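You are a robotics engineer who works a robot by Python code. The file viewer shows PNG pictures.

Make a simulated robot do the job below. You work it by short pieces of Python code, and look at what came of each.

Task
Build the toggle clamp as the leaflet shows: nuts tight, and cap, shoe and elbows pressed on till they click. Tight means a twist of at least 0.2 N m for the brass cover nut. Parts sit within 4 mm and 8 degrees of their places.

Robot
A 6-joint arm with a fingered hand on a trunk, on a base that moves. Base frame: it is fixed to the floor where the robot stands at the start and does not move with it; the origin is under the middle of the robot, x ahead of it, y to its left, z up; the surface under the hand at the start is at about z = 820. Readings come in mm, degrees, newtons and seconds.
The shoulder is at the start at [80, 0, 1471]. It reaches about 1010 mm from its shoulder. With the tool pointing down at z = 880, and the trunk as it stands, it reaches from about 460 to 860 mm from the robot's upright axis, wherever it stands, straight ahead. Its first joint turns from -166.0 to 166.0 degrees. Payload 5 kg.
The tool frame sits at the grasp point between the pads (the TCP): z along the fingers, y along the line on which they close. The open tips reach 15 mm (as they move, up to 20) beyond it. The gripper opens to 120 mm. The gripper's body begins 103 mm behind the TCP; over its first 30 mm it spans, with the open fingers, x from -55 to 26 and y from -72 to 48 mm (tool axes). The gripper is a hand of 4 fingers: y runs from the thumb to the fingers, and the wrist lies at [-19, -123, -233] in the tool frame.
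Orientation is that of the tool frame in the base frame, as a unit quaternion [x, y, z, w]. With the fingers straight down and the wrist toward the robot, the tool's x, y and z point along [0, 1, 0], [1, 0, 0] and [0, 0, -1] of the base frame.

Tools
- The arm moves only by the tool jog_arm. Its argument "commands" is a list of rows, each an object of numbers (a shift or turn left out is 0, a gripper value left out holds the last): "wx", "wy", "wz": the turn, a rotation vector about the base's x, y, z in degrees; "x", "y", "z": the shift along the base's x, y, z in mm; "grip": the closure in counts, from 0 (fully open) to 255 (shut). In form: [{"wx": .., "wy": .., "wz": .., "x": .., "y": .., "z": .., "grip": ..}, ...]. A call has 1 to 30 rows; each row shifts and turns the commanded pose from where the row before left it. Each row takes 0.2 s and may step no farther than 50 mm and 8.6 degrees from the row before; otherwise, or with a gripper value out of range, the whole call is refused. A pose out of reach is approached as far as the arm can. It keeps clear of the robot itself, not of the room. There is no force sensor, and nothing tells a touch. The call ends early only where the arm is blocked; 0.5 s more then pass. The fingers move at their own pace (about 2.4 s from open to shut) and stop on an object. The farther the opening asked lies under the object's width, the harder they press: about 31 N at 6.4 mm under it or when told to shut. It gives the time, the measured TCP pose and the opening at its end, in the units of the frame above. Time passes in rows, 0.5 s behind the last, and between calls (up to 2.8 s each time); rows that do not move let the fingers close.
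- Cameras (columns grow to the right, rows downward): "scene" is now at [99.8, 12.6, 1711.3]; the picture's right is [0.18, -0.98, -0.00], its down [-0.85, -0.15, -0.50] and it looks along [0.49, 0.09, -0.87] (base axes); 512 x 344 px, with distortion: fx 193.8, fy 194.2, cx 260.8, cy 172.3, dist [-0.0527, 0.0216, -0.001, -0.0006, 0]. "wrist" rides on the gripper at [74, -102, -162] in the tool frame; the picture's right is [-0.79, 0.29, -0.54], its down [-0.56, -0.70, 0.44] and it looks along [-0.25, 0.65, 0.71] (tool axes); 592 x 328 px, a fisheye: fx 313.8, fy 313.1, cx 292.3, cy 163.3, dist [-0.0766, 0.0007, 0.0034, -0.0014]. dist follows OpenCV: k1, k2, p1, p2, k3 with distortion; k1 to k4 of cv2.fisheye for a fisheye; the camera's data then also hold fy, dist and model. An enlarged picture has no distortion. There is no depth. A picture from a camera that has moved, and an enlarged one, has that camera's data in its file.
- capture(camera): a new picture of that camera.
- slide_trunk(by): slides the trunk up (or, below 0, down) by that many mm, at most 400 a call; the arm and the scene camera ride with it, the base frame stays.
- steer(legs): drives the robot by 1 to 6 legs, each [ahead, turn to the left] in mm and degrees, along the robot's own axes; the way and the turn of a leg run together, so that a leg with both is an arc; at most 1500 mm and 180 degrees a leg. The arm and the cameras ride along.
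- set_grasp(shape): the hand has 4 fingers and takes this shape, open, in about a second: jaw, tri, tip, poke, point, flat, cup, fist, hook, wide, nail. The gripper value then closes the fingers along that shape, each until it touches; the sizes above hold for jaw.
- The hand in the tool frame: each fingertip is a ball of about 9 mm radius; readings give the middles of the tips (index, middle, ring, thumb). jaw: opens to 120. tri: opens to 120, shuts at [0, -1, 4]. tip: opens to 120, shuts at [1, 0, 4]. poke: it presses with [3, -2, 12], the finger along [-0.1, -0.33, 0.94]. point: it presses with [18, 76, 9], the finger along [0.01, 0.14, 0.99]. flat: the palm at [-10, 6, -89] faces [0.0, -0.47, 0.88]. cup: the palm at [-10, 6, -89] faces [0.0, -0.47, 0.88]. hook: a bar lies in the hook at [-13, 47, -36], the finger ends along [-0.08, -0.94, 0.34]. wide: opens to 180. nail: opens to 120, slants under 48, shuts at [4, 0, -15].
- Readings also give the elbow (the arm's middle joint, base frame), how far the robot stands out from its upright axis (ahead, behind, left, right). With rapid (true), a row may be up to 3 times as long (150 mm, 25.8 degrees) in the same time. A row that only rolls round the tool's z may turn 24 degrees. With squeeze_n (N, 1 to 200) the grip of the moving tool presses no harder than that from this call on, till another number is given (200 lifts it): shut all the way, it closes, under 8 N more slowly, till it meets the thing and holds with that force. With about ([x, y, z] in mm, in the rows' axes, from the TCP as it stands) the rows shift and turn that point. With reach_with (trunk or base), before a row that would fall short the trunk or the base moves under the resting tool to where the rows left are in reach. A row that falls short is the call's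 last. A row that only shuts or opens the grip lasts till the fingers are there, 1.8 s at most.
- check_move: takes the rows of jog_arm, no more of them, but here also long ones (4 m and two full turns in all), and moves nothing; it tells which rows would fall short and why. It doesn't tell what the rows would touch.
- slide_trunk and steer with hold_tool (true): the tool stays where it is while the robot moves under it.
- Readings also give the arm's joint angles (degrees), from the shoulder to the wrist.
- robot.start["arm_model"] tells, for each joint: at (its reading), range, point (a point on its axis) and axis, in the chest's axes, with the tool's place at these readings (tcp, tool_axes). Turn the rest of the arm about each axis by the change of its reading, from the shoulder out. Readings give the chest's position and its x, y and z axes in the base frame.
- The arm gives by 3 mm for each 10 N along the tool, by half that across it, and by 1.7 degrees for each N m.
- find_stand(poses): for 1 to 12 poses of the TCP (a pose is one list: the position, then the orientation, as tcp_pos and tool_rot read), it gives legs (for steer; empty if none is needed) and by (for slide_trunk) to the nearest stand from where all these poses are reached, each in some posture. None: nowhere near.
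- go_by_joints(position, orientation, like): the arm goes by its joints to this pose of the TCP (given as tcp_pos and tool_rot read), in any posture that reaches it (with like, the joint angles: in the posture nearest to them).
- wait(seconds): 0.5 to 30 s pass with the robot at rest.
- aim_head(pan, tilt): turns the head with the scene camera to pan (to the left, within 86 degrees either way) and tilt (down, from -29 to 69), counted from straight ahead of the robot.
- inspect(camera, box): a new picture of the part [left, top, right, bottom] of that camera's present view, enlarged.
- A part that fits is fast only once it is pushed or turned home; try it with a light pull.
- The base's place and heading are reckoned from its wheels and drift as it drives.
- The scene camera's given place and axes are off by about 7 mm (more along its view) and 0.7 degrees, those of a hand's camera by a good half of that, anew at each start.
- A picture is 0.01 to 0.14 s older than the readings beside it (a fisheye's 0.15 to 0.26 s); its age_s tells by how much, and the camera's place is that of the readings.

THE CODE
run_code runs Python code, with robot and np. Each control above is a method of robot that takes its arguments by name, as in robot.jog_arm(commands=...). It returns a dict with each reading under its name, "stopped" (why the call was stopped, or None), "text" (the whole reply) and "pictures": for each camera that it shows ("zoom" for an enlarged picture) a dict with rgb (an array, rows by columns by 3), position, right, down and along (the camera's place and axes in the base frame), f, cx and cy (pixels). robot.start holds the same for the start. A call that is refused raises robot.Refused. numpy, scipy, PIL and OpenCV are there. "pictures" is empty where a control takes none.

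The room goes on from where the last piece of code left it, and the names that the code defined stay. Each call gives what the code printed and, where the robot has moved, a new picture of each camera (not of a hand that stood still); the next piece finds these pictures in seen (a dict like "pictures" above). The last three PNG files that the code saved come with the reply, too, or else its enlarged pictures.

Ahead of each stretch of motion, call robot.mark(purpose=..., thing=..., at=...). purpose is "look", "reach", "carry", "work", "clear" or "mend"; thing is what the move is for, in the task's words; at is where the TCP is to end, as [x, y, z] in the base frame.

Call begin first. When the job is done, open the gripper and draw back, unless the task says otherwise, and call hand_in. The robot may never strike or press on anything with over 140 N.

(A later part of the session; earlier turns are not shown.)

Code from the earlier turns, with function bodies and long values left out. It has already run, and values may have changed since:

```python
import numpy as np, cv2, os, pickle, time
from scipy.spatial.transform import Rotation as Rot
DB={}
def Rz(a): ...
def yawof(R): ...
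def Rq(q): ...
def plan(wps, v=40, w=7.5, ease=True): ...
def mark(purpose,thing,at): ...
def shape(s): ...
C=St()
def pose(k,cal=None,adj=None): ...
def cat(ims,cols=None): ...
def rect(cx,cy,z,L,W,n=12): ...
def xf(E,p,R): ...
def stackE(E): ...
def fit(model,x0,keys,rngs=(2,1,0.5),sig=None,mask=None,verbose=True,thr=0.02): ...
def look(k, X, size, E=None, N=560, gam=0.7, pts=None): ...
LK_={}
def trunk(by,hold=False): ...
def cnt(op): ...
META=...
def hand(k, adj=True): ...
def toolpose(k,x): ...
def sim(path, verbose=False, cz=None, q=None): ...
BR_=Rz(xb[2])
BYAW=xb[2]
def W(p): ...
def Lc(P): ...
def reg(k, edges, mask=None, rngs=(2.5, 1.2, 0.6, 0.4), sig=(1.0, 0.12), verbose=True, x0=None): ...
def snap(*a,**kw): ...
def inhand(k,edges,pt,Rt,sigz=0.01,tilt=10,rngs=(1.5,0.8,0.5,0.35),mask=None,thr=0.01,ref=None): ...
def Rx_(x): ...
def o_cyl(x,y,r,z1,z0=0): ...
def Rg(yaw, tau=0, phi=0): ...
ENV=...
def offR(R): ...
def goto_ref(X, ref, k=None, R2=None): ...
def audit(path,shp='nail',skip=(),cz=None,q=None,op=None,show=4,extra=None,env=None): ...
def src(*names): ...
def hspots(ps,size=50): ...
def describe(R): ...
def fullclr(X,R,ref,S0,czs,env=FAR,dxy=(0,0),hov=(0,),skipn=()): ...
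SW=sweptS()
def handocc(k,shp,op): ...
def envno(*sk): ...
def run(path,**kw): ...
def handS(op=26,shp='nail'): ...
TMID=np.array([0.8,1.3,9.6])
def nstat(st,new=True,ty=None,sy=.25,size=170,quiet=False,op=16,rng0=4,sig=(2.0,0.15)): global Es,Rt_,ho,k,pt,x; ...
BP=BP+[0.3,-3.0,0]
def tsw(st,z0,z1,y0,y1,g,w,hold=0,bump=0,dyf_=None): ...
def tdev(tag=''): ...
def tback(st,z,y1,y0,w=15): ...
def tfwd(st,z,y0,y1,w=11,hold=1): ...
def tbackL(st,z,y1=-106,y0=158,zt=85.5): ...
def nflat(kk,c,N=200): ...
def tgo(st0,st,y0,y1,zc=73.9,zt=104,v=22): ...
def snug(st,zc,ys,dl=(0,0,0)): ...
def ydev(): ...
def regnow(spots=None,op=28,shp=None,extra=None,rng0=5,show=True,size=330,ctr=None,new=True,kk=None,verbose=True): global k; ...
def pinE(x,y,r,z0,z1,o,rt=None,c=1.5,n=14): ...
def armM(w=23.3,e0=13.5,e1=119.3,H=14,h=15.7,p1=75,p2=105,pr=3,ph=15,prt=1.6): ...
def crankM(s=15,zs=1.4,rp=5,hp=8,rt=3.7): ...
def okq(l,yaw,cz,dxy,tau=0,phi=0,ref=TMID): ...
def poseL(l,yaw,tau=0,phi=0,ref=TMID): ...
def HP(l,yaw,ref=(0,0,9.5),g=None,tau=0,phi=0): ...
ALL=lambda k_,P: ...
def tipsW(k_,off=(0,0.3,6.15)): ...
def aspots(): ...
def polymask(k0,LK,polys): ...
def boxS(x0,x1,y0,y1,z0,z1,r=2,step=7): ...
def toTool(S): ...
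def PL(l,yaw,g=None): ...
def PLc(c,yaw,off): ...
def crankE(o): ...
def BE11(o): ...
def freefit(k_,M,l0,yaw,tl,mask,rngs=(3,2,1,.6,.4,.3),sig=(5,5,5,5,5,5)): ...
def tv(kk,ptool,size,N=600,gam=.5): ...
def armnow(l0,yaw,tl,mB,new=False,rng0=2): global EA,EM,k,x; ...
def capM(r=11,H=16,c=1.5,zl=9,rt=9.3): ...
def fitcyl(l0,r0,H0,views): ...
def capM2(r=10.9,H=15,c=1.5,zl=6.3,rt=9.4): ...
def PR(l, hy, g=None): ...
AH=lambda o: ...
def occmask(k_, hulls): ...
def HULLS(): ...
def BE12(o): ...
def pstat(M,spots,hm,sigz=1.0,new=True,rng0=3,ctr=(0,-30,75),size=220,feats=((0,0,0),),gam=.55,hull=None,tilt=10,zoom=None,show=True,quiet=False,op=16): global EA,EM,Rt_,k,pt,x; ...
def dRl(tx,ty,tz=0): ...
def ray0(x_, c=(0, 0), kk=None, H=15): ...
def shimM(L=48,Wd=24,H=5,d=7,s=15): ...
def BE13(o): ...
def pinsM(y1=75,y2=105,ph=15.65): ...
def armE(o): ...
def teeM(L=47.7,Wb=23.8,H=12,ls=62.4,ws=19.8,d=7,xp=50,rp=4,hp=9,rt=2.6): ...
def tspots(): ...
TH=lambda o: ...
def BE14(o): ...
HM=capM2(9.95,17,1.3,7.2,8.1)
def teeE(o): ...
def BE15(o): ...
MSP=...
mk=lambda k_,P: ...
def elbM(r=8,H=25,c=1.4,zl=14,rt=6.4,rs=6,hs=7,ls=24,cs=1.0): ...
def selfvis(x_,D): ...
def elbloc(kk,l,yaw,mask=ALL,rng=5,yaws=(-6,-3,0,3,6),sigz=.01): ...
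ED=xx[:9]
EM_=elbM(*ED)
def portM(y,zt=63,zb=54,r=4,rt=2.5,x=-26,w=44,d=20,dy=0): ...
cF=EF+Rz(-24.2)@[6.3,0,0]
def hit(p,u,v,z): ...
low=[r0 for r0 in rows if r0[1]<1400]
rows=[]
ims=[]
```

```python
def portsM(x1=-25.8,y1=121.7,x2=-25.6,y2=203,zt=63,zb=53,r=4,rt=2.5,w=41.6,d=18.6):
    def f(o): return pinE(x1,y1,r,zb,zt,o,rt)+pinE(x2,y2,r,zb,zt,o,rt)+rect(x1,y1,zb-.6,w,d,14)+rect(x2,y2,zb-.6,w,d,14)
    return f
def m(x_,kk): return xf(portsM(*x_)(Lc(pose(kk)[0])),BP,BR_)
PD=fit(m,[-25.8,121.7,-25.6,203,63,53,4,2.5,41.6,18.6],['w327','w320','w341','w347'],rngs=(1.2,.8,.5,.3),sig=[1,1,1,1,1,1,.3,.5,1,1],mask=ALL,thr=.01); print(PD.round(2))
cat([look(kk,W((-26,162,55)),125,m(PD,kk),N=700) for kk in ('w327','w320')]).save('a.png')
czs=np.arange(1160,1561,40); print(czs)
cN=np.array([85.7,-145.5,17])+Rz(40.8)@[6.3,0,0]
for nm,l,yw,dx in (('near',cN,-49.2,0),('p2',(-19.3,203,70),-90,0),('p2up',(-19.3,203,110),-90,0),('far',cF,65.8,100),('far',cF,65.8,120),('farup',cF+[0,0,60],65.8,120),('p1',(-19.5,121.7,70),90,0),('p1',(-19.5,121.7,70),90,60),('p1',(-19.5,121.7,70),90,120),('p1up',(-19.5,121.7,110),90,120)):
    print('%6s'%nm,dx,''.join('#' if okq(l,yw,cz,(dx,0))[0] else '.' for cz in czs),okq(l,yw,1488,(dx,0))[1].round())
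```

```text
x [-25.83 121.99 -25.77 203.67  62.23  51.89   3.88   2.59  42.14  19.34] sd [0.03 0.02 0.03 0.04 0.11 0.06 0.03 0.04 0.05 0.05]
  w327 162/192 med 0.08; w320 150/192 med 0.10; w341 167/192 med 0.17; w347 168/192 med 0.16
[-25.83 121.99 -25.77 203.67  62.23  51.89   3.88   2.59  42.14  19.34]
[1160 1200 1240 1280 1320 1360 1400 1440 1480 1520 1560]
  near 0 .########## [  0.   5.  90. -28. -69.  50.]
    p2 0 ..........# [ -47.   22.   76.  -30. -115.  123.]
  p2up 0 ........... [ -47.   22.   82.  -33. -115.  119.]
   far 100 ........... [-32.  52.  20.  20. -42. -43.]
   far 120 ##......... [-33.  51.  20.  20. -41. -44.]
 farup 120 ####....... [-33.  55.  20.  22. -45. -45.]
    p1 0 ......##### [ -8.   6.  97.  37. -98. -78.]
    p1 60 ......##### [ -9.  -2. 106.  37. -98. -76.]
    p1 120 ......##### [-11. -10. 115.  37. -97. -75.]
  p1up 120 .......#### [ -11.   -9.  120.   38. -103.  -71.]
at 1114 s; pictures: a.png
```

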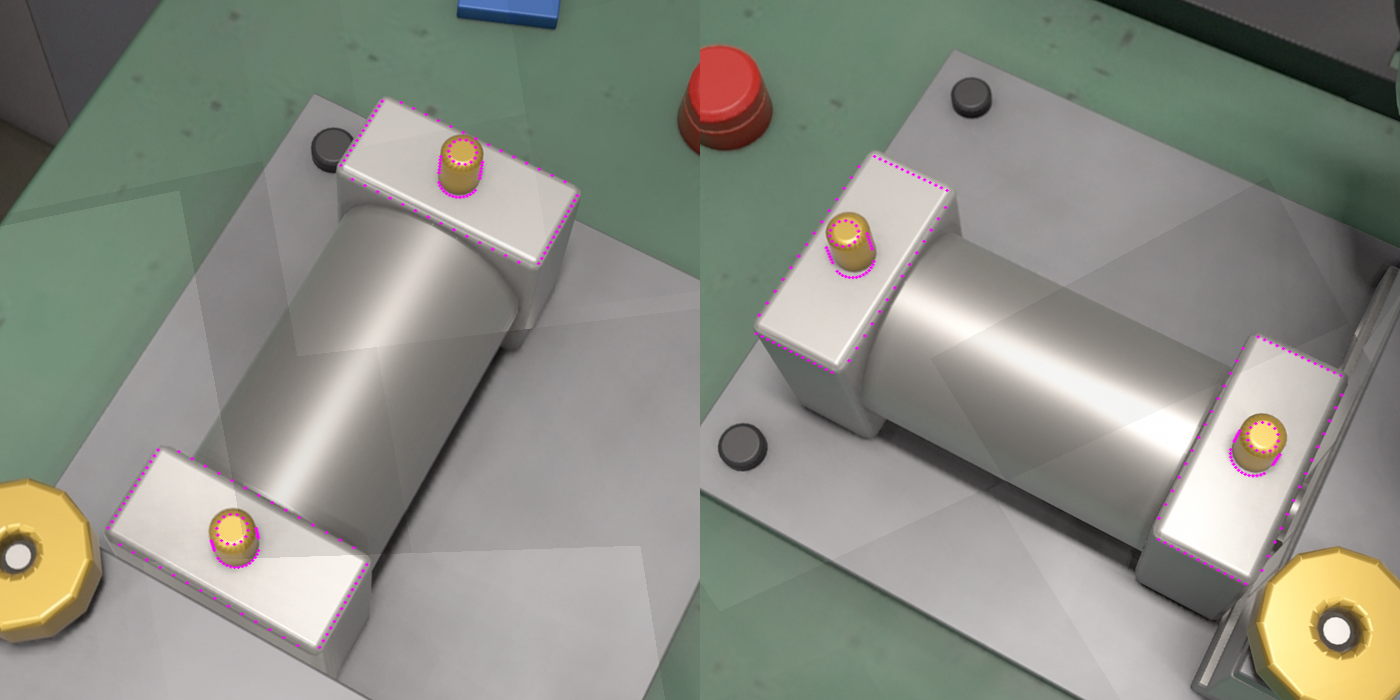

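```python
for nm,l,yw,dx,tau,phi in (('near',cN,130.8,0,0,0),('near',cN,130.8,60,0,0),('near',cN,130.8,120,0,0),('nearup',cN+[0,0,90],120,0,0,0),('nearup',cN+[0,0,90],120,120,0,0),('p2',(-19.3,203.7,70),90,0,0,0),('p2up',(-19.3,203.7,110),90,0,0,0),('p2',(-19.3,203.7,70),90,120,0,0),('p2',(-19.3,203.7,70),-90,0,8,0),('p2up',(-19.3,203.7,105),-90,0,8,0),('far',cF,65.8,100,-6,4),('far',cF,65.8,110,-6,4),('far',cF,65.8,130,-6,4),('p1',(-19.5,121.7,70),90,130,-6,4),('p1up',(-19.5,121.7,105),90,130,-6,4),('p1',(-19.5,121.7,70),90,110,-6,4)):
    print('%6s'%nm,yw,dx,tau,phi,''.join('#' if okq(l,yw,cz,(dx,0),tau,phi)[0] else '.' for cz in czs),okq(l,yw,1488,(dx,0),tau,phi)[1].round())
ENV['shoeon']=o_cyl(-49.6,-90,10,105.2,87)
S3=handS(24,'tri')
print(fullclr(W(cN),Rg(130.8+BYAW),TMID,S3,(1488,),env=envno('elbowN','table')))
print(fullclr(W(cN),Rg(-49.2+BYAW),TMID,S3,(1488,),env=envno('elbowN','table')))
print(fullclr(W((-19.3,203.7,69.3)),Rg(90+BYAW),TMID,S3,(1488,),env=envno('port2')))
print(fullclr(W((-19.3,122,69.3)),Rg(90+BYAW),TMID,S3,(1488,),env=envno('port1')))
print(fullclr(W(cF),Rg(65.8+BYAW,-6,4),TMID,S3,(1200,1240,1280),env=envno('elbowF','table'),dxy=(120,0)))
```

```text
near 130.8 0 0 0 .......#... [  14.   56.    3.   19.  -91. -153.]
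  near 130.8 60 0 0 .........#. [  15.   32.   50.   20. -113. -146.]
  near 130.8 120 0 0 ..........# [  17.   21.   68.   20. -115. -146.]
nearup 120 0 0 0 .........## [  16.   39.   53.   27. -115. -132.]
nearup 120 120 0 0 ........... [  20.   20.   86.   30. -115. -128.]
    p2 90 0 0 0 ....####### [-18.   9.  94.  35. -91. -70.]
  p2up 90 0 0 0 .....###### [-18.   9. 100.  36. -96. -66.]
    p2 90 120 0 0 .....###### [-25.  -7. 112.  34. -89. -64.]
    p2 -90 0 8 0 ..........# [ -49.   18.   80.  -34. -115.  128.]
  p2up -90 0 8 0 ..........# [ -49.   19.   85.  -36. -115.  124.]
   far 65.8 100 -6 4 ###........ [-33.  50.  21.  18. -34. -44.]
   far 65.8 110 -6 4 ####....... [-33.  49.  22.  18. -34. -44.]
   far 65.8 130 -6 4 #####...... [-34.  48.  23.  19. -34. -45.]
    p1 90 130 -6 4 .....##.... [ -8. -15. 118.  40. -91. -82.]
  p1up 90 130 -6 4 ......##... [ -8. -15. 123.  40. -96. -78.]
    p1 90 110 -6 4 .....###### [ -8. -13. 115.  40. -92. -82.]
(-99, None, [(10.0, 'index', 'base'), (29.4, 'index', 'arm'), (29.7, 'index', 'shimon')], None)
(15.2, 1488, [(15.2, 'thumb', 'base'), (29.5, 'index', 'board'), (30.8, 'index', 'foot')], array([  0.,   5.,  90., -28., -69.,  50.]))
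(6.9, 1488, [(6.9, 'thumb', 'cyl'), (43.1, 'thumb', 'port1'), (47.9, 'thumb', 'base')], array([-18.,   9.,  94.,  35., -91., -70.]))
(2.4, 1488, [(2.4, 'thumb', 'frame'), (7.4, 'mid', 'cyl'), (10.0, 'thumb', 'nutNL')], array([ -8.,   7.,  97.,  37., -98., -78.]))
(0.2, 1200, [(0.2, 'ring', 'wall'), (9.4, 'index', 'lwall'), (71.7, 'elbow', 'nutFL')], array([-34.,  59.,  45.,  20., -67., -39.]))
at 1114 s; pictures: none, as the robot has not moved
```

```python
for tau in (0,6,12):
    for phi in (0,-6,-12):
        print(tau,phi,[(int(okq(l,yw,cz,(0,0),tau,phi)[1][4]) if okq(l,yw,cz,(0,0),tau,phi)[0] else None) for cz in (1488,1520,1551) for l,yw in ((cN,-49.2),((-19.3,203.7,69),-90),((-19.3,203.7,95),-90))])
for tau,phi in ((-8,8),(-12,8),(-12,12),(-15,12),(-8,15),(-12,15)):
    for dx in (60,90):
        a=fullclr(W(cF),Rg(65.8+BYAW,tau,phi),TMID,S3,(1140,1180,1220,1260,1300,1340),env=envno('elbowF','table'),dxy=(dx,0))
        b=fullclr(W((-19.5,122,69.3)),Rg(90+BYAW,tau,phi),TMID,S3,(1400,1450,1500),env=envno('port1'),dxy=(dx,0),hov=(0,35))
        print(tau,phi,dx,a[1],a[2],a[3],'|',b[1],b[2][:2],b[3],''.join('#' if okq(cF,65.8,cz,(dx,0),tau,phi)[0] else '.' for cz in czs))
```

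```text
0 0 [-69, None, None, -64, None, None, -59, -110, None]
0 -6 [-73, None, None, -68, None, None, -63, -109, None]
0 -12 [-77, None, None, -72, -112, None, -67, -107, -112]
6 0 [-64, None, None, -59, None, None, -54, -109, None]
6 -6 [-69, None, None, -64, -112, None, -59, -107, -111]
6 -12 [-74, None, None, -68, -110, None, -63, -105, -109]
12 0 [-59, None, None, -54, -111, None, -49, -107, -110]
12 -6 [-64, None, None, -59, -109, None, -54, -105, -108]
12 -12 [-70, -112, None, -64, -107, -111, -59, -102, -106]
-8 8 60 1140 [(3.5, 'ring', 'wall'), (11.9, 'index', 'lwall'), (100.6, 'elbow', 'nutFL')] [-31.  72.  26.  24. -58. -45.] | None [(-0.8, 'thumb', 'frame'), (8.7, 'thumb', 'cyl')] None #..........
-8 8 90 1140 [(3.5, 'ring', 'wall'), (11.9, 'index', 'lwall'), (40.0, 'elbow', 'nutFL')] [-32.  63.  45.  21. -67. -40.] | None [(-0.8, 'thumb', 'frame'), (8.7, 'thumb', 'cyl')] None ####.......
-12 8 60 1140 [(7.0, 'ring', 'wall'), (10.4, 'index', 'lwall'), (73.3, 'elbow', 'nutNL')] [-32.  67.  35.  20. -60. -43.] | None [(-0.8, 'thumb', 'frame'), (8.1, 'thumb', 'nutNL')] None ##.........
-12 8 90 1140 [(7.0, 'ring', 'wall'), (10.4, 'index', 'lwall'), (28.3, 'elbow', 'nutFL')] [-33.  60.  50.  17. -67. -39.] | None [(-0.8, 'thumb', 'frame'), (8.1, 'thumb', 'nutNL')] None ####.......
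-12 12 60 1140 [(8.7, 'ring', 'wall'), (13.7, 'index', 'lwall'), (44.0, 'elbow', 'nutNL')] [-31.  63.  42.  22. -60. -44.] | None [(-2.4, 'thumb', 'frame'), (6.8, 'thumb', 'handle')] None ###........
-12 12 90 1140 [(8.7, 'ring', 'wall'), (9.9, 'elbow', 'nutFL'), (11.1, 'elbow', 'port1')] [-32.  57.  55.  20. -65. -40.] | None [(-2.4, 'thumb', 'frame'), (6.8, 'thumb', 'handle')] None #####......
-15 12 60 1140 [(11.4, 'ring', 'wall'), (12.5, 'index', 'lwall'), (30.9, 'elbow', 'nutNL')] [-32.  61.  46.  19. -60. -43.] | None [(-2.4, 'thumb', 'frame'), (6.7, 'thumb', 'handle')] None ####.......
-15 12 90 1180 [(11.4, 'ring', 'wall'), (12.5, 'index', 'lwall'), (24.0, 'elbow', 'nutNL')] [-33.  54.  54.  18. -60. -41.] | None [(-2.4, 'thumb', 'frame'), (6.7, 'thumb', 'handle')] None #####......
-8 15 60 1140 [(6.3, 'ring', 'wall'), (17.9, 'index', 'lwall'), (44.9, 'elbow', 'nutNL')] [-30.  63.  40.  29. -59. -46.] | None [(-3.6, 'thumb', 'frame'), (5.3, 'thumb', 'handle')] None ###........
-8 15 90 1180 [(6.3, 'ring', 'wall'), (17.9, 'index', 'lwall'), (33.6, 'elbow', 'nutFL')] [-31.  55.  50.  27. -60. -43.] | None [(-3.6, 'thumb', 'frame'), (5.3, 'thumb', 'handle')] None #####......
-12 15 60 1140 [(9.9, 'ring', 'wall'), (16.3, 'index', 'lwall'), (25.7, 'elbow', 'nutNL')] [-31.  61.  46.  24. -59. -44.] | None [(-3.6, 'thumb', 'frame'), (5.2, 'thumb', 'handle')] None ###........
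-12 15 90 1180 [(9.9, 'ring', 'wall'), (16.3, 'index', 'lwall'), (19.4, 'elbow', 'nutNL')] [-32.  53.  54.  23. -59. -42.] | None [(-3.6, 'thumb', 'frame'), (5.2, 'thumb', 'handle')] None #####......
at 1114 s; pictures: none, as the robot has not moved
```

```python
St=handS(22,'tip'); BT=np.array([2.0,0,9.7])
P1=(-19.3,122,69.8); P2=(-19.3,203.7,69.8)
print('near')
for tau in (0,10,20):
    a=fullclr(W(cN),Rg(-49.2+BYAW,tau,0),BT,St,(1488,),env=envno('elbowN','table'))
    for nm,P_,ex in (('p1',P1,'port1'),('p2',P2,'port2')):
        for cz in (1488,1520,1551):
            b=fullclr(W(P_),Rg(-90+BYAW,tau,0),BT,St,(cz,),env=envno(ex),hov=(0,25))
            if b[1]: print(tau,a[2][:1],nm,cz,b[2][:2],b[3]); break
print('far')
for tau in (-10,-20,-30,-40):
    for dx in (0,40,80):
        a=fullclr(W(cF),Rg(65.8+BYAW,tau,3),BT,St,(1140,1180,1220,1260,1300,1340),env=envno('elbowF','table'),dxy=(dx,0))
        out=[]
        for nm,P_,ex in (('p1',P1,'port1'),('p2',P2,'port2')):
            out.append(''.join('#' if fullclr(W(P_),Rg(90+BYAW,tau,3),BT,St,(cz,),env=envno(ex,'frame'),dxy=(dx,0),hov=(0,25))[0]>2 else '.' for cz in czs))
        print(tau,dx,a[1],a[2] if a[1] else '',''.join('#' if okq(cF,65.8,cz,(dx,0),tau,3,BT)[0] else '.' for cz in czs),out)
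```

```text
near
10 [(15.3, 'thumb', 'base')] p1 1551 [(3.8, 'index', 'frame'), (7.3, 'thumb', 'cyl')] [ -43.    9.   82.  -35. -107.  127.]
10 [(15.3, 'thumb', 'base')] p2 1551 [(7.5, 'thumb', 'cyl'), (46.5, 'index', 'port1')] [ -50.   18.   70.  -33. -108.  136.]
20 [(14.3, 'thumb', 'base')] p1 1488 [(3.6, 'index', 'frame'), (7.2, 'thumb', 'cyl')] [ -46.    5.   95.  -42. -110.  129.]
20 [(14.3, 'thumb', 'base')] p2 1520 [(7.4, 'thumb', 'cyl'), (46.1, 'index', 'port1')] [ -53.   13.   79.  -39. -108.  140.]
far
-10 0 None  ........... ['.....######', '....#######']
-10 40 None  ........... ['.....######', '....#######']
-10 80 1140 [(1.6, 'ring', 'wall'), (15.5, 'index', 'lwall'), (89.3, 'elbow', 'nutFL')] ##......... ['.....######', '....#######']
-20 0 None  ........... ['....#######', '...########']
-20 40 1140 [(9.7, 'index', 'lwall'), (10.6, 'ring', 'wall'), (134.5, 'elbow', 'nutNL')] ........... ['....#######', '...########']
-20 80 1140 [(9.7, 'index', 'lwall'), (10.6, 'ring', 'wall'), (48.2, 'elbow', 'port2')] ####....... ['....###....', '...########']
-30 0 None  ........... ['..#########', '..#########']
-30 40 1140 [(2.7, 'palm', 'lwall'), (20.1, 'ring', 'wall'), (64.0, 'elbow', 'nutNL')] ###........ ['....###....', '...########']
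-30 80 1140 [(2.7, 'palm', 'lwall'), (18.9, 'elbow', 'port2'), (20.0, 'elbow', 'nutNL')] #####...... ['...........', '....##.....']
-40 0 None  #.......... ['...####....', '..#########']
-40 40 None  ###........ ['...........', '....##.....']
-40 80 None  #####...... ['...........', '...........']
at 1114 s; pictures: none, as the robot has not moved
```

```python
for tau in (-10,-15,-20,-25,-30):
    for phi in (0,):
        print(tau,phi,''.join('#' if okq(cN,130.8,cz,(0,0),tau,phi,BT)[0] else '.' for cz in czs),''.join('#' if okq(cN+[0,0,40],130.8,cz,(0,0),tau,phi,BT)[0] else '.' for cz in czs),okq(cN,130.8,1488,(0,0),tau,phi,BT)[1].round(),okq(cN+[0,0,40],130.8,1488,(0,0),tau,phi,BT)[1].round(),
          fullclr(W(cN),Rg(130.8+BYAW,tau,phi),BT,St,(1488,),env=envno('elbowN','table'))[2],fullclr(W(P1),Rg(90+BYAW,tau,phi),BT,St,(1488,),env=envno('port1'),hov=(0,30))[2:])
```

```text
-10 0 ........#.. .........#. [  17.   42.   31.   25. -102. -155.] [  17.   38.   46.   27. -112. -150.] [(17.5, 'index', 'base'), (30.2, 'index', 'Ton'), (30.8, 'index', 'arm')] ([(3.2, 'thumb', 'frame'), (8.7, 'index', 'cyl'), (10.1, 'thumb', 'nutNL')], array([ -8.,   1., 103.,  36., -90., -83.]))
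-15 0 ........#.. .........#. [  19.   39.   37.   28. -103. -158.] [  19.   36.   49.   30. -112. -153.] [(17.0, 'index', 'base'), (27.2, 'index', 'arm'), (27.3, 'index', 'Ton')] ([(3.3, 'thumb', 'frame'), (8.8, 'index', 'cyl'), (9.5, 'thumb', 'nutNL')], array([ -9.,  -2., 106.,  35., -86., -86.]))
-20 0 .......###. ........### [  20.   37.   40.   32. -104. -161.] [  20.   34.   52.   33. -111. -156.] [(16.5, 'index', 'base'), (23.8, 'index', 'arm'), (25.2, 'index', 'Ton')] ([(3.4, 'thumb', 'frame'), (8.8, 'index', 'cyl'), (9.0, 'thumb', 'nutNL')], array([ -9.,  -5., 108.,  35., -81., -89.]))
-25 0 .......##.. ........##. [  22.   35.   42.   35. -104. -164.] [  22.   33.   53.   36. -111. -159.] [(15.9, 'index', 'base'), (21.1, 'index', 'arm'), (24.0, 'index', 'Ton')] ([(3.5, 'thumb', 'frame'), (7.9, 'thumb', 'nutNL'), (8.9, 'index', 'cyl')], array([ -9.,  -8., 110.,  35., -76., -92.]))
-30 0 .......##.. ........##. [  24.   34.   43.   38. -103. -168.] [  24.   31.   54.   40. -110. -162.] [(15.3, 'index', 'base'), (19.3, 'index', 'arm'), (23.2, 'index', 'shimon')] ([(3.5, 'thumb', 'frame'), (6.8, 'thumb', 'nutNL'), (9.0, 'index', 'cyl')], array([-10., -10., 111.,  36., -71., -96.]))
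at 1114 s; pictures: none, as the robot has not moved
```

```python
BT=np.array([2.1,0.45,9.7]); GE=cnt(24); TAU=-20
sv=(C.p.copy(),C.R.copy(),C.g); C.p=C.p+[0,0,27]
wps=[HP((10,-125,145),65,BT,GE,-7),HP((75,-143,98),108,BT,GE,-17),HP(cN+[0,0,42],128,BT,GE,TAU),HP(cN+[0,0,27],130.8,BT,GE,TAU)]
pa=plan(wps,25,8); print(fullclr(C.p+offR(C.R),C.R,np.zeros(3),SW,(),env=ENV)); C.p,C.R,C.g=sv
audit(pa+[HP(cN+[0,0,10],130.8,BT,GE,TAU)],'tip',op=24,cz=1515.5,show=6); audit(pa[:10],'tip',op=110,cz=1515.5,show=3)
print(np.round(sim(pa,False,1515.5)[:,:6])[::2])
```

```text
(45.8, None, [(45.8, 'sweep', 'shoeon'), (63.1, 'sweep', 'Tstem'), (63.8, 'sweep', 'Ton')], None)
margins [138.6  60.2  26.4 123.    6.2   8.4] err 0.01 max step [0.9 4.  9.5 2.5 4.3 9.3]
rows 16 [(4.3, 'index', 'elbowN', 15), (17.1, 'thumb', 'table', 15), (21.5, 'index', 'base', 15), (25.6, 'index', 'Ton', 15), (25.8, 'index', 'arm', 15), (26.6, 'index', 'shimon', 15)]
margins [138.6  60.2  26.4 123.    6.5  45.2] err 0.00 max step [0.5 3.7 6.1 1.7 2.4 8.4]
rows 10 [(35.5, 'index', 'Ton', 9), (37.0, 'index', 'nutFR', 9), (40.9, 'index', 'shimon', 9)]
[[  25.   -6.  121.   35.  -95.  -58.]
 [  25.    1.  112.   37. -100.  -72.]
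 [  25.    8.  102.   39. -104.  -87.]
 [  25.   13.   92.   41. -106. -102.]
 [  24.   19.   81.   41. -108. -118.]
 [  23.   25.   68.   38. -109. -135.]
 [  21.   33.   50.   34. -107. -154.]
 [  21.   37.   40.   31. -104. -161.]]
at 1114 s; pictures: none, as the robot has not moved
```

```python
mark('reach','blue elbow',W(cN))
r=trunk(27); shape('tip'); SHP='tip'
pa=plan(wps,25,8); r=run(pa+[pa[-1]]*3)
print(C.r['fingertips'],C.r['opening'])
k=snap([(W((90,-141,12)),60)],wide=True); ho=handocc(k,'tip',24)
x,E=elbloc(k,(85.7,-145.5,24.1),40.8,mask=ho,rng=5,yaws=(-2,0,2))
cat([look(k,x[:3]+Rx_(x)@[7,0,-8],75,E,N=750,pts=tipsW(k))]).save('a.png')
```

```text
t 1115.3 tcp [448.9, -38.0, 984.9] yaw 38.0 dev [ 1.5  0.3 -0.4] [0.48 0.55 0.19] open 27.7 elb [65.2, 1.7, 1108.3] q [ 25  -7 122  34 -95 -54] stop None
chest [-2.0, -0.9, 1514.5] 26.09999999999991
tip 115.0 [[0.4, 67.4, 4.1], [-12.0, -3.3, -54.4], [-32.9, -8.6, -65.9], [-0.5, -69.3, 2.5]]
t 1119.9 tcp [595.1, -78.6, 870.7] yaw 133.6 dev [1.9 1.3 0.8] [-0.49  0.45 -0.02] open 23.7 elb [329.8, -94.7, 1210.7] q [  20   37   40   31 -104 -160] stop None
[[1.0, 20.6, 4.3], [-11.2, -4.9, -55.2], [-32.7, -7.9, -66.4], [-0.3, -21.9, 3.2]] 23.7
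view w380
w380 local [  87.79 -145.56   24.1 ] yaw 40.6 tool [18.65 -0.18 25.45]
at 1120 s; pictures: scene, wrist, a.png
```

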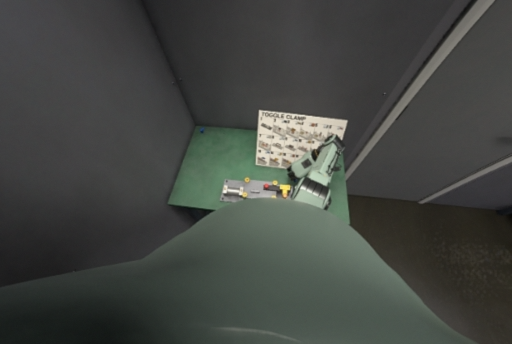

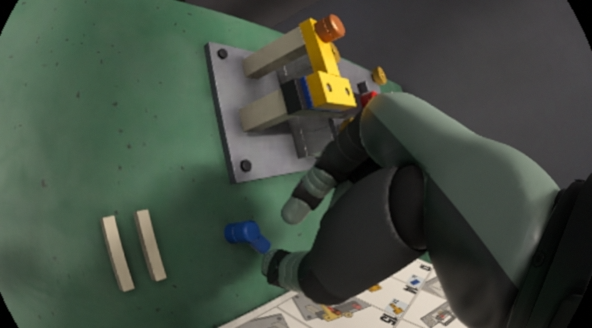

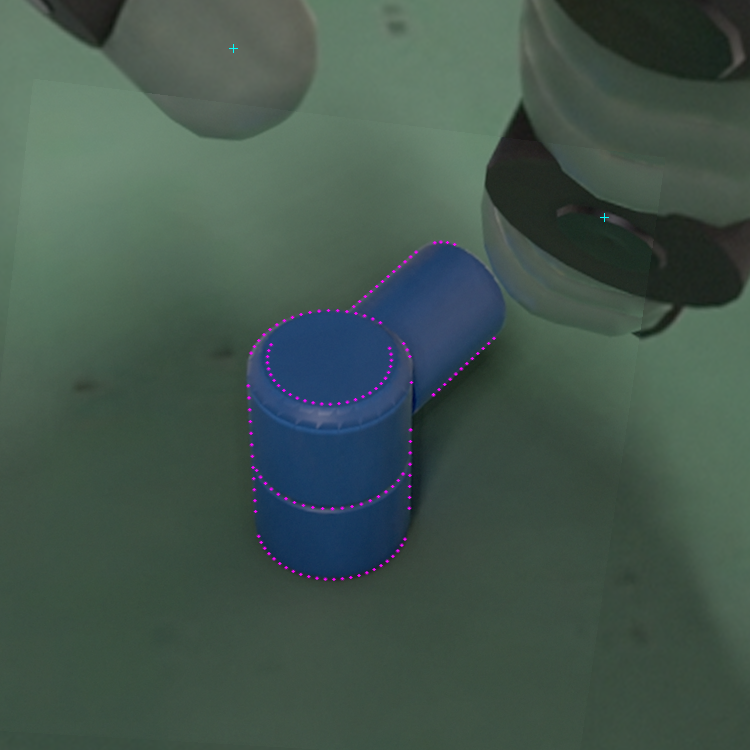

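```python
k=snap([(W((90,-141,12)),60),(W((0,-100,70)),90),(W((-45,-90,85)),70),(W((40,-122,8)),60),(W((0,-60,60)),120)],wide=False)
def shoeE(o): return xf(HM(o-[-49.5,-90,105.1]),[-49.5,-90,105.1],np.eye(3))
def BE16(o): return BE14(o)+teeE(o)+shoeE(o)
BEM=BE16
ho=handocc(k,'tip',24); oc=occmask(k,HULLS())
EM=reg(k,BEM,mask=lambda k_,P: oc(k_,P)&ho(k_,P),rngs=(3,1.5,.8,.5,.3),sig=(2,.15))
x,E=elbloc(k,(86.5,-145.5,24.1),40.6,mask=ho,rng=3,yaws=(0,))
x2,E2=elbloc(k,(86.5,-145.5,24.1),40.6,mask=ho,rng=3,yaws=(0,),sigz=3)
P,T=stackE(EM); m_=oc(k,P)&ho(k,P)
cat([look(k,W((10,-105,55)),200,[(P[m_],T[m_])]+E,N=900)]).save('a.png')
```

```text
view w381
x [-1.98 -0.19 -0.83  0.02 -0.18  0.1 ] sd [0.17 0.14 0.15 0.02 0.04 0.03]
  w381 455/1152 med 0.10
w381 local [  85.99 -146.39   24.1 ] yaw 41.2 tool [18.93 -0.75 24.57]
w381 local [  85.67 -147.93   25.46] yaw 41.8 tool [19.65 -1.71 22.88]
at 1120 s; pictures: a.png
```

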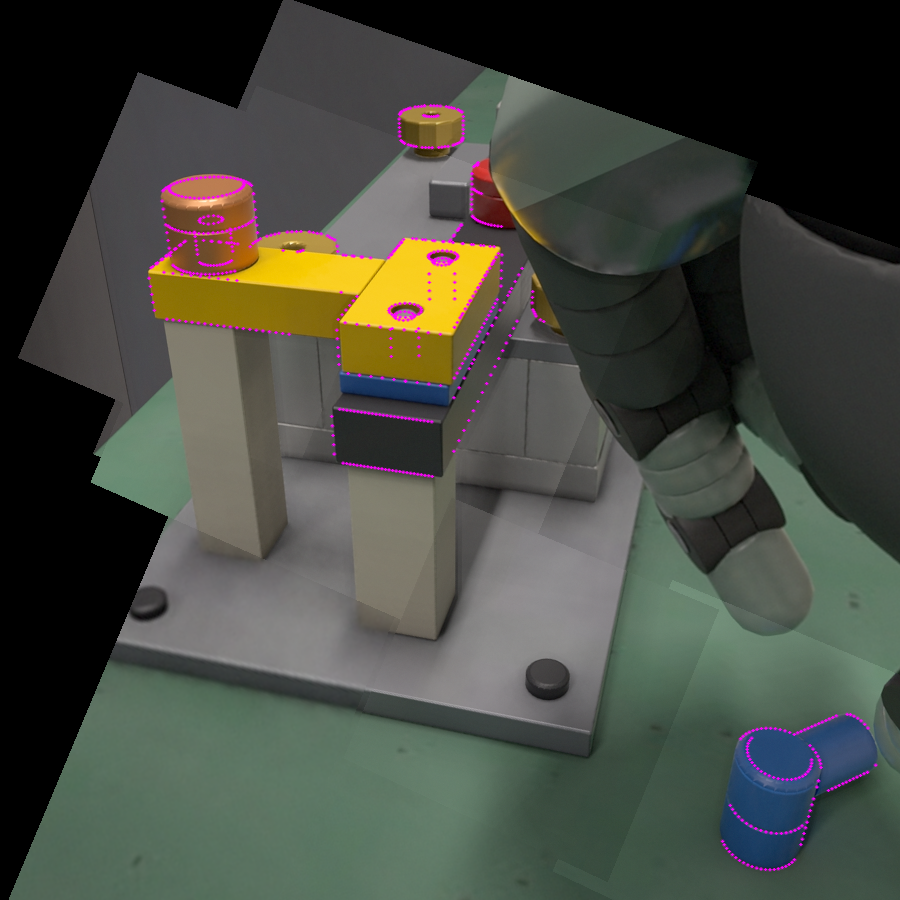

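```python
BT=np.array([1.3,0.0,9.9]); GPE=np.array([6.3,0,-6.3])
Xg=x[:3]+Rx_(x)@GPE
p,R=goto_ref(Xg,BT,k)
pa=[(p+[0,0,z],R,GE) for z in (19,11,4,0,0,0)]; audit(pa,'tip',op=24,skip=('elbowN',),show=3)
r=run(pa)
def enow(l,yaw,op,spots=(),size=75,regi=True):
    global k,x,E,ho
    k=snap([(W(l)+Rz(yaw+BYAW)@[6,0,-10],60)]+list(spots),wide=False); ho=handocc(k,SHP,op)
    if regi:
        oc=occmask(k,HULLS()); reg(k,BEM,mask=lambda k_,P: oc(k_,P)&ho(k_,P),rngs=(3,1.5,.8,.5,.3),sig=(2,.15))
    x,E=elbloc(k,l,yaw,mask=ho,rng=3,yaws=(0,)); tp=tipsW(k)
    print('tips in part',[((v-x[:3])@Rx_(x)).round(1).tolist() for v in (tp[0],tp[3])],'grip pt in tool',hand(k)[1].T@(x[:3]+Rx_(x)@GPE-hand(k)[0]))
    cat([look(k,x[:3]+Rx_(x)@[7,0,-8],size,E,N=750,pts=tp)]).save('a.png')
SPE=[(W((0,-100,70)),90),(W((-45,-90,85)),70),(W((0,-60,60)),120)]
enow((86,-146.4,24.1),41.2,24,SPE)
```

```text
margins [142.9  84.8  28.6 132.9  11.7   7. ] err 0.00 max step [0.  1.1 3.3 0.3 2.  1.2]
rows 6 [(8.0, 'thumb', 'table', 3), (13.9, 'index', 'base', 3), (22.1, 'index', 'arm', 3)]
t 1121.2 tcp [590.3, -84.6, 843.2] yaw 133.6 dev [ 0.5 -0.4 -0.7] [-0.49  0.45 -0.02] open 23.7 elb [346.2, -107.1, 1226.9] q [  21   40   29   30  -98 -165] stop None
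view w382
x [-1.81  0.92  0.02  0.02 -0.14  0.06] sd [0.17 0.18 0.14 0.02 0.05 0.03]
  w382 323/1152 med 0.09
w382 local [  85.91 -146.18   24.1 ] yaw 40.3 tool [4.43 0.26 2.01]
tips in part [[5.8, 20.7, -6.9], [7.1, -21.8, -5.3]] grip pt in tool [ 0.59  0.21 10.05]
at 1121 s; pictures: scene, wrist, a.png
```

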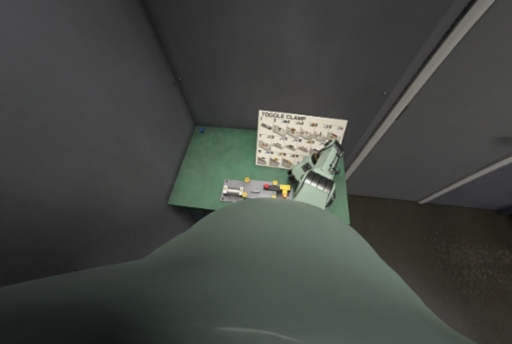

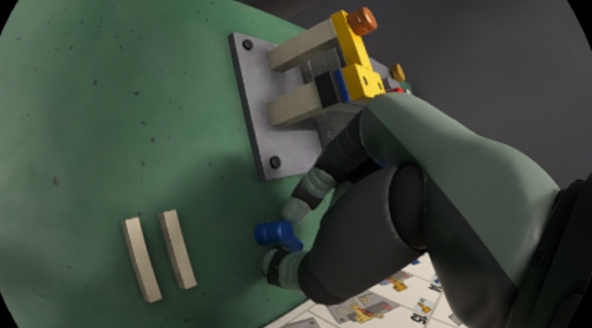

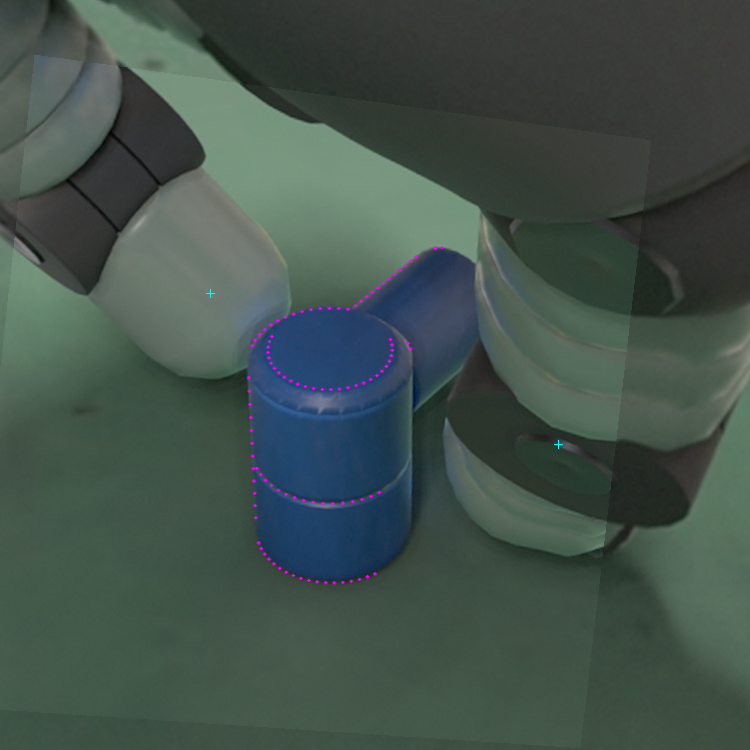

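```python
GH=cnt(2); p=C.p.copy(); ptT,RtT=toolpose(k,x)
r=run([(p,C.R,GH)]*2,squeeze_n=8); print(C.r['fingertips'],C.r['opening'])
mark('carry','blue elbow',W(P1))
r=run([(p+[0,0,z],C.R,GH) for z in (3,9,17,25,25)]); print(C.r['fingertips'],C.r['opening'])
pt,Rt_=ptT.copy(),RtT.copy()
def espots(): return hspots([(6,0,-10)],55)
k=snap(espots(),wide=False)
X=hand(k)[0]+hand(k)[1]@(pt+Rt_@[6,0,-10])
im=look(k,X,55,None,N=800,gam=.55); LE=LK_[k]; cat([im]).save('a.png')
```

```text
t 1122.5 tcp [590.2, -84.5, 843.2] yaw 133.6 dev [ 0.4 -0.3 -0.7] [-0.53  0.56 -0.01] open 10.4 elb [348.6, -103.8, 1226.6] q [  21   40   29   30  -98 -165] stop None
[[3.0, 14.0, 5.1], [-10.4, -3.7, -60.4], [-32.9, -8.3, -70.1], [-0.4, -15.5, 3.2]] 10.4
t 1123.7 tcp [590.8, -85.1, 868.7] yaw 133.6 dev [ 1.  -0.9 -0.2] [-0.53  0.56 -0.01] open 11.8 elb [332.0, -94.9, 1209.7] q [  21   36   41   31 -104 -160] stop None
[[3.0, 14.0, 5.1], [-11.3, -3.3, -68.6], [-33.4, -4.8, -78.2], [0.3, -14.7, 3.2]] 11.8
view w383
at 1124 s; pictures: scene, wrist, a.png
```

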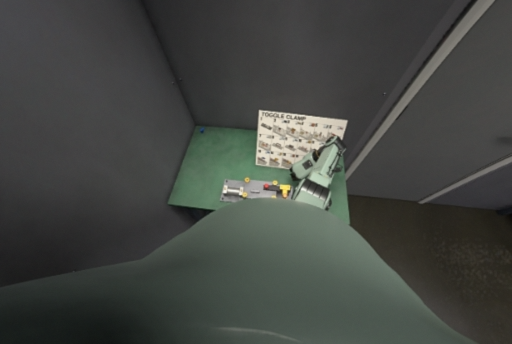

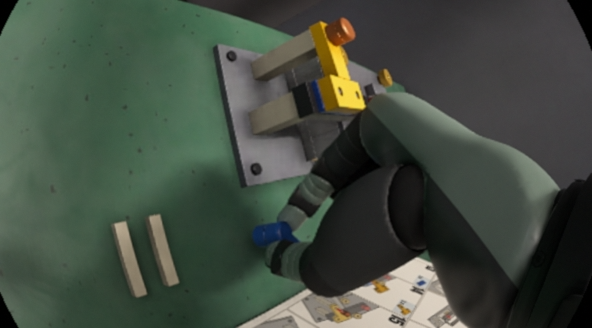

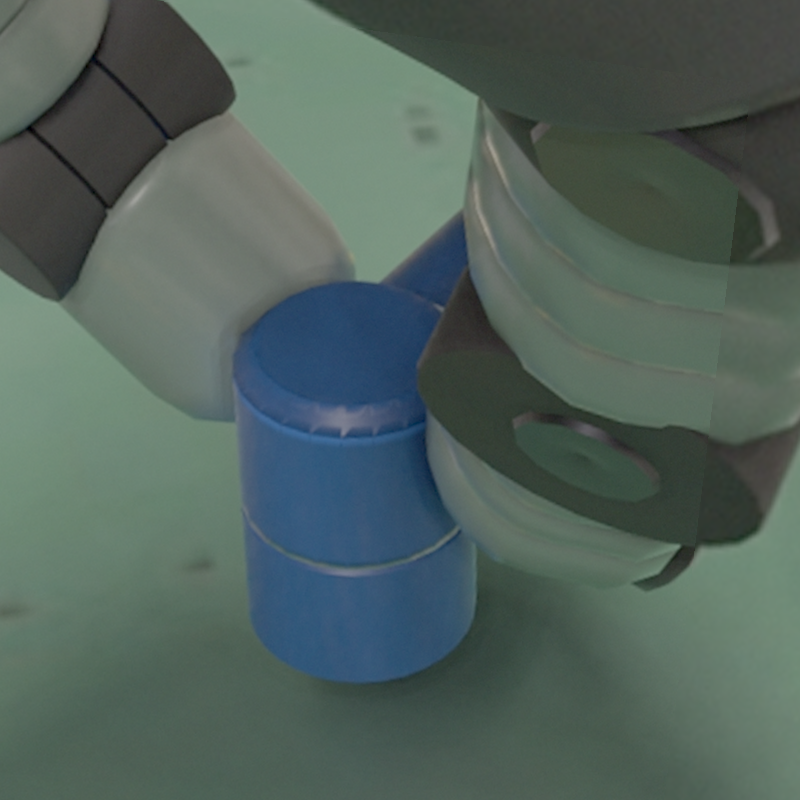

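```python
mE0=polymask(k,LE,[[(250,-100),(310,5),(478,100),(462,200),(466,265),(415,365),(424,450),(445,510),(500,575),(650,600),(1200,600),(1200,-100)]])
def mkE():
    t,Rh=hand(k); Rp=Rh@Rt_; yaw=np.degrees(np.arctan2(Rp[1,0],Rp[0,0])); tl=np.degrees(Rot.from_matrix(Rp@Rz(yaw).T).as_rotvec())
    sv=selfvis(np.r_[t+Rh@pt,yaw,tl[:2]],ED+[-.6,0,0,0,0,-.6,0,0,0]); return lambda k_,P: mE0(k_,P)&sv(k_,P)
def mE(k_,P):
    t,Rh=hand(k_); Rp=Rh@Rt_; L=(P-(t+Rh@pt))@Rp
    return mE0(k_,P)&~((L[:,0]>0)&(L[:,2]>-2.2)&(L[:,2]<-.6)&(np.hypot(L[:,0],L[:,1])<9.2)&(L[:,0]>3.5))
x,pt,Rt_,EA=inhand(k,EM_,pt,Rt_,sigz=.7,mask=mE,rngs=(2,1.2,.8,.5,.3,.25))
print(pt-ptT,np.degrees(Rot.from_matrix(Rt_@RtT.T).as_rotvec()))
P,T=stackE(EA); m_=mE(k,P); cat([look(k,X,55,[(P[m_],T[m_])],N=800,gam=.55)]).save('a.png')
ENV.pop('elbowN',None); PT1=np.array([-25.83,122.0]); PT2=np.array([-25.8,203.7])
exE=toTool(np.array([[0,0,-8,8],[0,0,-16,8],[12,0,-7,6],[17,0,-7,6.]]))
pa=plan([PL((92,-120,85),28),PL((85,-20,118),14),PL((20,95,122),3),PL((-23,121,104),0),PL((*PT1,90),0)],28,7)
audit(pa,'tip',op=12,extra=exE,show=6); print(describe(pa[-1][1]))
```

```text
x [587.97 -86.97 865.41  44.83   0.95  -1.26] sd [0.08 0.55 0.49 0.47 0.37 0.27]
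  w383 90/160 med 0.05
  tool [ 5.06 -0.94  1.91] local [  87.91 -148.53   49.  ] yaw 42.02 tilt [ 0.95 -1.26]
[ 0.63 -1.2  -0.11] [-0.36 -1.68 -1.77]
margins [143.3  61.4  39.7 122.7   8.4  16.2] err 0.01 max step [ 3.4  3.5  9.1  2.9  3.2 10.2]
rows 15 [(3.0, 'part', 'port1', 14), (13.2, 'part', 'frame', 14), (13.6, 'thumb', 'nutNL', 14), (14.0, 'part', 'cyl', 14), (22.0, 'part', 'nutFL', 11), (23.2, 'thumb', 'sNL', 14)]
yaw 88.8 tau -17.8 phi 0.1
at 1124 s; pictures: a.png
```

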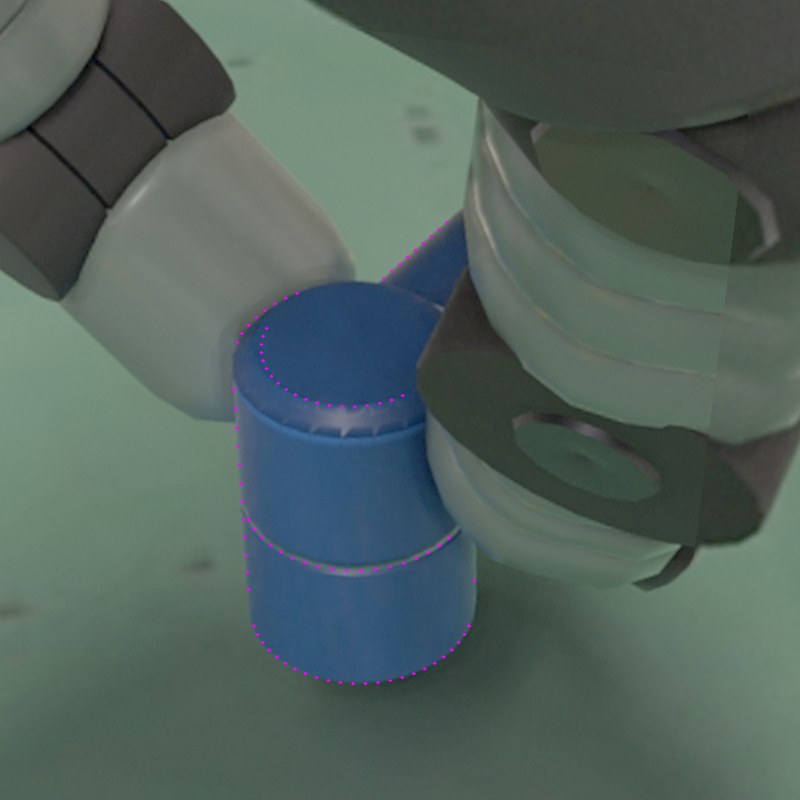

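```python
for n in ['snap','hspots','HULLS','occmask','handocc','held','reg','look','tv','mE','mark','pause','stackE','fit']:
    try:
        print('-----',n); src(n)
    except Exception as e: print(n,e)
print(MSP, PD if 'PD' in globals() else None)
print(Lc(C.p), [Lc(p).round(1).tolist() for p,R,g in pa])
```

```text
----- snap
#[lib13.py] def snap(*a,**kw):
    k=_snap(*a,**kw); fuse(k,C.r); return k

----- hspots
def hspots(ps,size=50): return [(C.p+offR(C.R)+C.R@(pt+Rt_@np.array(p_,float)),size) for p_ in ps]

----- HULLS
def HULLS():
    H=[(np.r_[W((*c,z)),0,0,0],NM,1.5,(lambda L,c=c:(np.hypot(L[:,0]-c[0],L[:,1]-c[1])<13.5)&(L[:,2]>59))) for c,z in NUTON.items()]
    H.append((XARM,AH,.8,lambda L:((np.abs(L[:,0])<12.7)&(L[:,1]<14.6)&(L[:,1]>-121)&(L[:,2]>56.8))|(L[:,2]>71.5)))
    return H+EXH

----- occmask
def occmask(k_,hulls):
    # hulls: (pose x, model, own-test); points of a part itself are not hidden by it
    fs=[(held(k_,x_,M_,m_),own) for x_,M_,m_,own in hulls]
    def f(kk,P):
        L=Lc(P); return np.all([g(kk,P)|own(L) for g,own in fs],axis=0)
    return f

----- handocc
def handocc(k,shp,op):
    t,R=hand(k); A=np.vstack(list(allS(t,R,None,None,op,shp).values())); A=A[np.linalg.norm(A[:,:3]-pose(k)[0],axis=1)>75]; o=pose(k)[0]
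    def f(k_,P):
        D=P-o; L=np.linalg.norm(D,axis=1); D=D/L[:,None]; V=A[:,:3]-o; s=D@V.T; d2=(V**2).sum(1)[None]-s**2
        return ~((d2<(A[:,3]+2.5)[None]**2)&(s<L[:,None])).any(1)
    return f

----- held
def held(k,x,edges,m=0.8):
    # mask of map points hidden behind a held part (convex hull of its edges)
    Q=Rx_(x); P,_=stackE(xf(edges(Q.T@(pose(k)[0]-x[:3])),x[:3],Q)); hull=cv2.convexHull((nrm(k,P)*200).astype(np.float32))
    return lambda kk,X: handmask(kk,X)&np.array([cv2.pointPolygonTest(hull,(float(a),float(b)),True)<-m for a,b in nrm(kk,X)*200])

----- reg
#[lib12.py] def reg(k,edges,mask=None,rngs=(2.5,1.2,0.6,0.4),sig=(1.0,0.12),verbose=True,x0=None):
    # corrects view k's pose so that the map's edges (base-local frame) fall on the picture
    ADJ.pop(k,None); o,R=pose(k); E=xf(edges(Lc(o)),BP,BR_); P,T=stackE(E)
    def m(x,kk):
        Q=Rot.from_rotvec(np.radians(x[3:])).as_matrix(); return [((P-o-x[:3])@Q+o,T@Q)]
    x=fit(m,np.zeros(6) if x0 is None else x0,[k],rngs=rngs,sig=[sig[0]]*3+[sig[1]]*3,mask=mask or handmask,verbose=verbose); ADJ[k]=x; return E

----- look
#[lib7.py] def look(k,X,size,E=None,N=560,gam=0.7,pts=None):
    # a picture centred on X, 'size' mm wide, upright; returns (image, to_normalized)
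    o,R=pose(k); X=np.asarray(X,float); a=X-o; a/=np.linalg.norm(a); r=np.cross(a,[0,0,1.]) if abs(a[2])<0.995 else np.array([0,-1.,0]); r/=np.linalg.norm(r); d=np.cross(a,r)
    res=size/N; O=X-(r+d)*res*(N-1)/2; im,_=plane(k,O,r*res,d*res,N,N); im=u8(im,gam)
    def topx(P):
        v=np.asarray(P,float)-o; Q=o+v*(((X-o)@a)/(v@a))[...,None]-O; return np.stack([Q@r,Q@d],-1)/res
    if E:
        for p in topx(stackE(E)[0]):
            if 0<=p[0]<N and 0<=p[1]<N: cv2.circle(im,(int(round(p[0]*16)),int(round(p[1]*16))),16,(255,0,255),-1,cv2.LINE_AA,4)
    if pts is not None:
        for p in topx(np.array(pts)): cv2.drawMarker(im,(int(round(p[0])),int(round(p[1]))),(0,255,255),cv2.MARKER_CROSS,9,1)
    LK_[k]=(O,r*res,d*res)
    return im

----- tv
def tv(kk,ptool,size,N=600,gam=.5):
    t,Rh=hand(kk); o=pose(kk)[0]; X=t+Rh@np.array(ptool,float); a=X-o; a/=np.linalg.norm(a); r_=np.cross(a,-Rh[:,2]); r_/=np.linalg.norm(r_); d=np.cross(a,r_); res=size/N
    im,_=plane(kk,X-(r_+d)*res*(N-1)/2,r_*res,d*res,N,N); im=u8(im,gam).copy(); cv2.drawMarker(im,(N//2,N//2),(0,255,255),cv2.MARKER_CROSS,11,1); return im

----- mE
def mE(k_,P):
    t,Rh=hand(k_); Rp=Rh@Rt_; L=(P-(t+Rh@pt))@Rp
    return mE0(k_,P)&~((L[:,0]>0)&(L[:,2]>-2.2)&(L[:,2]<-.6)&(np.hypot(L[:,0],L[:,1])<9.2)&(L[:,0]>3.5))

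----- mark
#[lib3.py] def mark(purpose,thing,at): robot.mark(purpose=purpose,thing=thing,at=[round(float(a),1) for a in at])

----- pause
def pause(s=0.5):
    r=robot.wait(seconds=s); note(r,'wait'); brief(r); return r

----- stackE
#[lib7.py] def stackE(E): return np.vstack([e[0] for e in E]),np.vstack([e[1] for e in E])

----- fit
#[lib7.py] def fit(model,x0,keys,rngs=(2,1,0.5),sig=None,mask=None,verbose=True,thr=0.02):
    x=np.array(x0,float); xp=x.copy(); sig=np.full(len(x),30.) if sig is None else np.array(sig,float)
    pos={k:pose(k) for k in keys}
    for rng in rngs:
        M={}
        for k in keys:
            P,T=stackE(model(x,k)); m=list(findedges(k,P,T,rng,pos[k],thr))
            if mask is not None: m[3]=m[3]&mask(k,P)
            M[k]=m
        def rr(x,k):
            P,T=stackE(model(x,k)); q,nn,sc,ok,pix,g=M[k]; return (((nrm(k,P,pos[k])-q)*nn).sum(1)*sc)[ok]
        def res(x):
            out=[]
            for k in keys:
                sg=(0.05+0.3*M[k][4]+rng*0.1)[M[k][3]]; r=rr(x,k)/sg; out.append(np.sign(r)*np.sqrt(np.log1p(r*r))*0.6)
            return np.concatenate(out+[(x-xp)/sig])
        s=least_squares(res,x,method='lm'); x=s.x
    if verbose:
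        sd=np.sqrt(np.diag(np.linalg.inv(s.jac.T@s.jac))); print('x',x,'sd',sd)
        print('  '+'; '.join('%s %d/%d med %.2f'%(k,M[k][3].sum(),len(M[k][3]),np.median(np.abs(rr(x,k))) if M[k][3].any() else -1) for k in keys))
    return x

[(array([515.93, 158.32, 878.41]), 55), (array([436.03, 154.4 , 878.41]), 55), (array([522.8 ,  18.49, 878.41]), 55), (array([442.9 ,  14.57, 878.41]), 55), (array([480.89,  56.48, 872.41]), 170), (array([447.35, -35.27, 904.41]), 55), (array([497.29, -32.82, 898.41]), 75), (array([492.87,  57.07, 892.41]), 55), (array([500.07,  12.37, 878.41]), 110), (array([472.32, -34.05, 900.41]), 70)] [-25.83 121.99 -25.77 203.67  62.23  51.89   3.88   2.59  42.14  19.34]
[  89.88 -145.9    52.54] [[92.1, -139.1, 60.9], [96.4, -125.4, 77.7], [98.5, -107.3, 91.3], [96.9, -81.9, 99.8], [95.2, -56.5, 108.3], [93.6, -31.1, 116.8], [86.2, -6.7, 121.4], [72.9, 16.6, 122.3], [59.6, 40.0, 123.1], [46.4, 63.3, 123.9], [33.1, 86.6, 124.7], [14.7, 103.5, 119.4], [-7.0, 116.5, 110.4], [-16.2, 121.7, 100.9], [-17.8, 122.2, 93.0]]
at 1124 s; pictures: none, as the robot has not moved
```

```python
mark('carry','near blue elbow onto cylinder port 1',pa[-1][0]-[0,0,14])
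run(pa+[pa[-1]]*3)
BE17=lambda o: BE16(o)+portsM(*PD)(o)
MSP0=MSP
MSP=[(W((-25.8,122,58)),60),(W((-25.8,203.7,58)),70),(W((28,100,62)),55),(W((-52,100,62)),55),(W((-12,60,56)),170),(W((-25.8,160,45)),150)]
BEM=BE17
pstat(EM_,espots(),mE,sigz=.4,feats=((0,0,0),(0,0,-24)),op=12,ctr=(-20,120,65),size=200,zoom=((-25.8,122,72),60))
```

```text
t 1127.4 tcp [469.5, 176.0, 910.8] yaw 91.8 dev [ 0.4 -2.3  1.4] [-0.17  0.86  0.27] open 11.9 elb [85.6, 0.8, 1107.0] q [ -9  -4 106  35 -82 -87] stop None
view w384
x [-1.35  0.42  0.41  0.03 -0.06  0.06] sd [0.2  0.13 0.15 0.03 0.07 0.02]
  w384 481/1344 med 0.13
x [463.97 177.3  908.18   2.09  -0.67   0.6 ] sd [0.06 0.06 0.01 0.41 0.28 0.25]
  w384 92/160 med 0.03
  tool [ 5.36 -0.89  1.8 ] local [-22.97 121.51  91.77] yaw -0.73 tilt [-0.67  0.6 ]
feat [[-22.97, 121.51, 91.77], [-23.23, 121.24, 67.78]] change [ 0.3   0.05 -0.11] [ 0.82 -0.11  0.83] hand-cmd [ 3.27 -0.33  1.7 ] tilt local [-0.64  0.64] open 11.9
at 1127 s; pictures: scene, wrist, a.png
```

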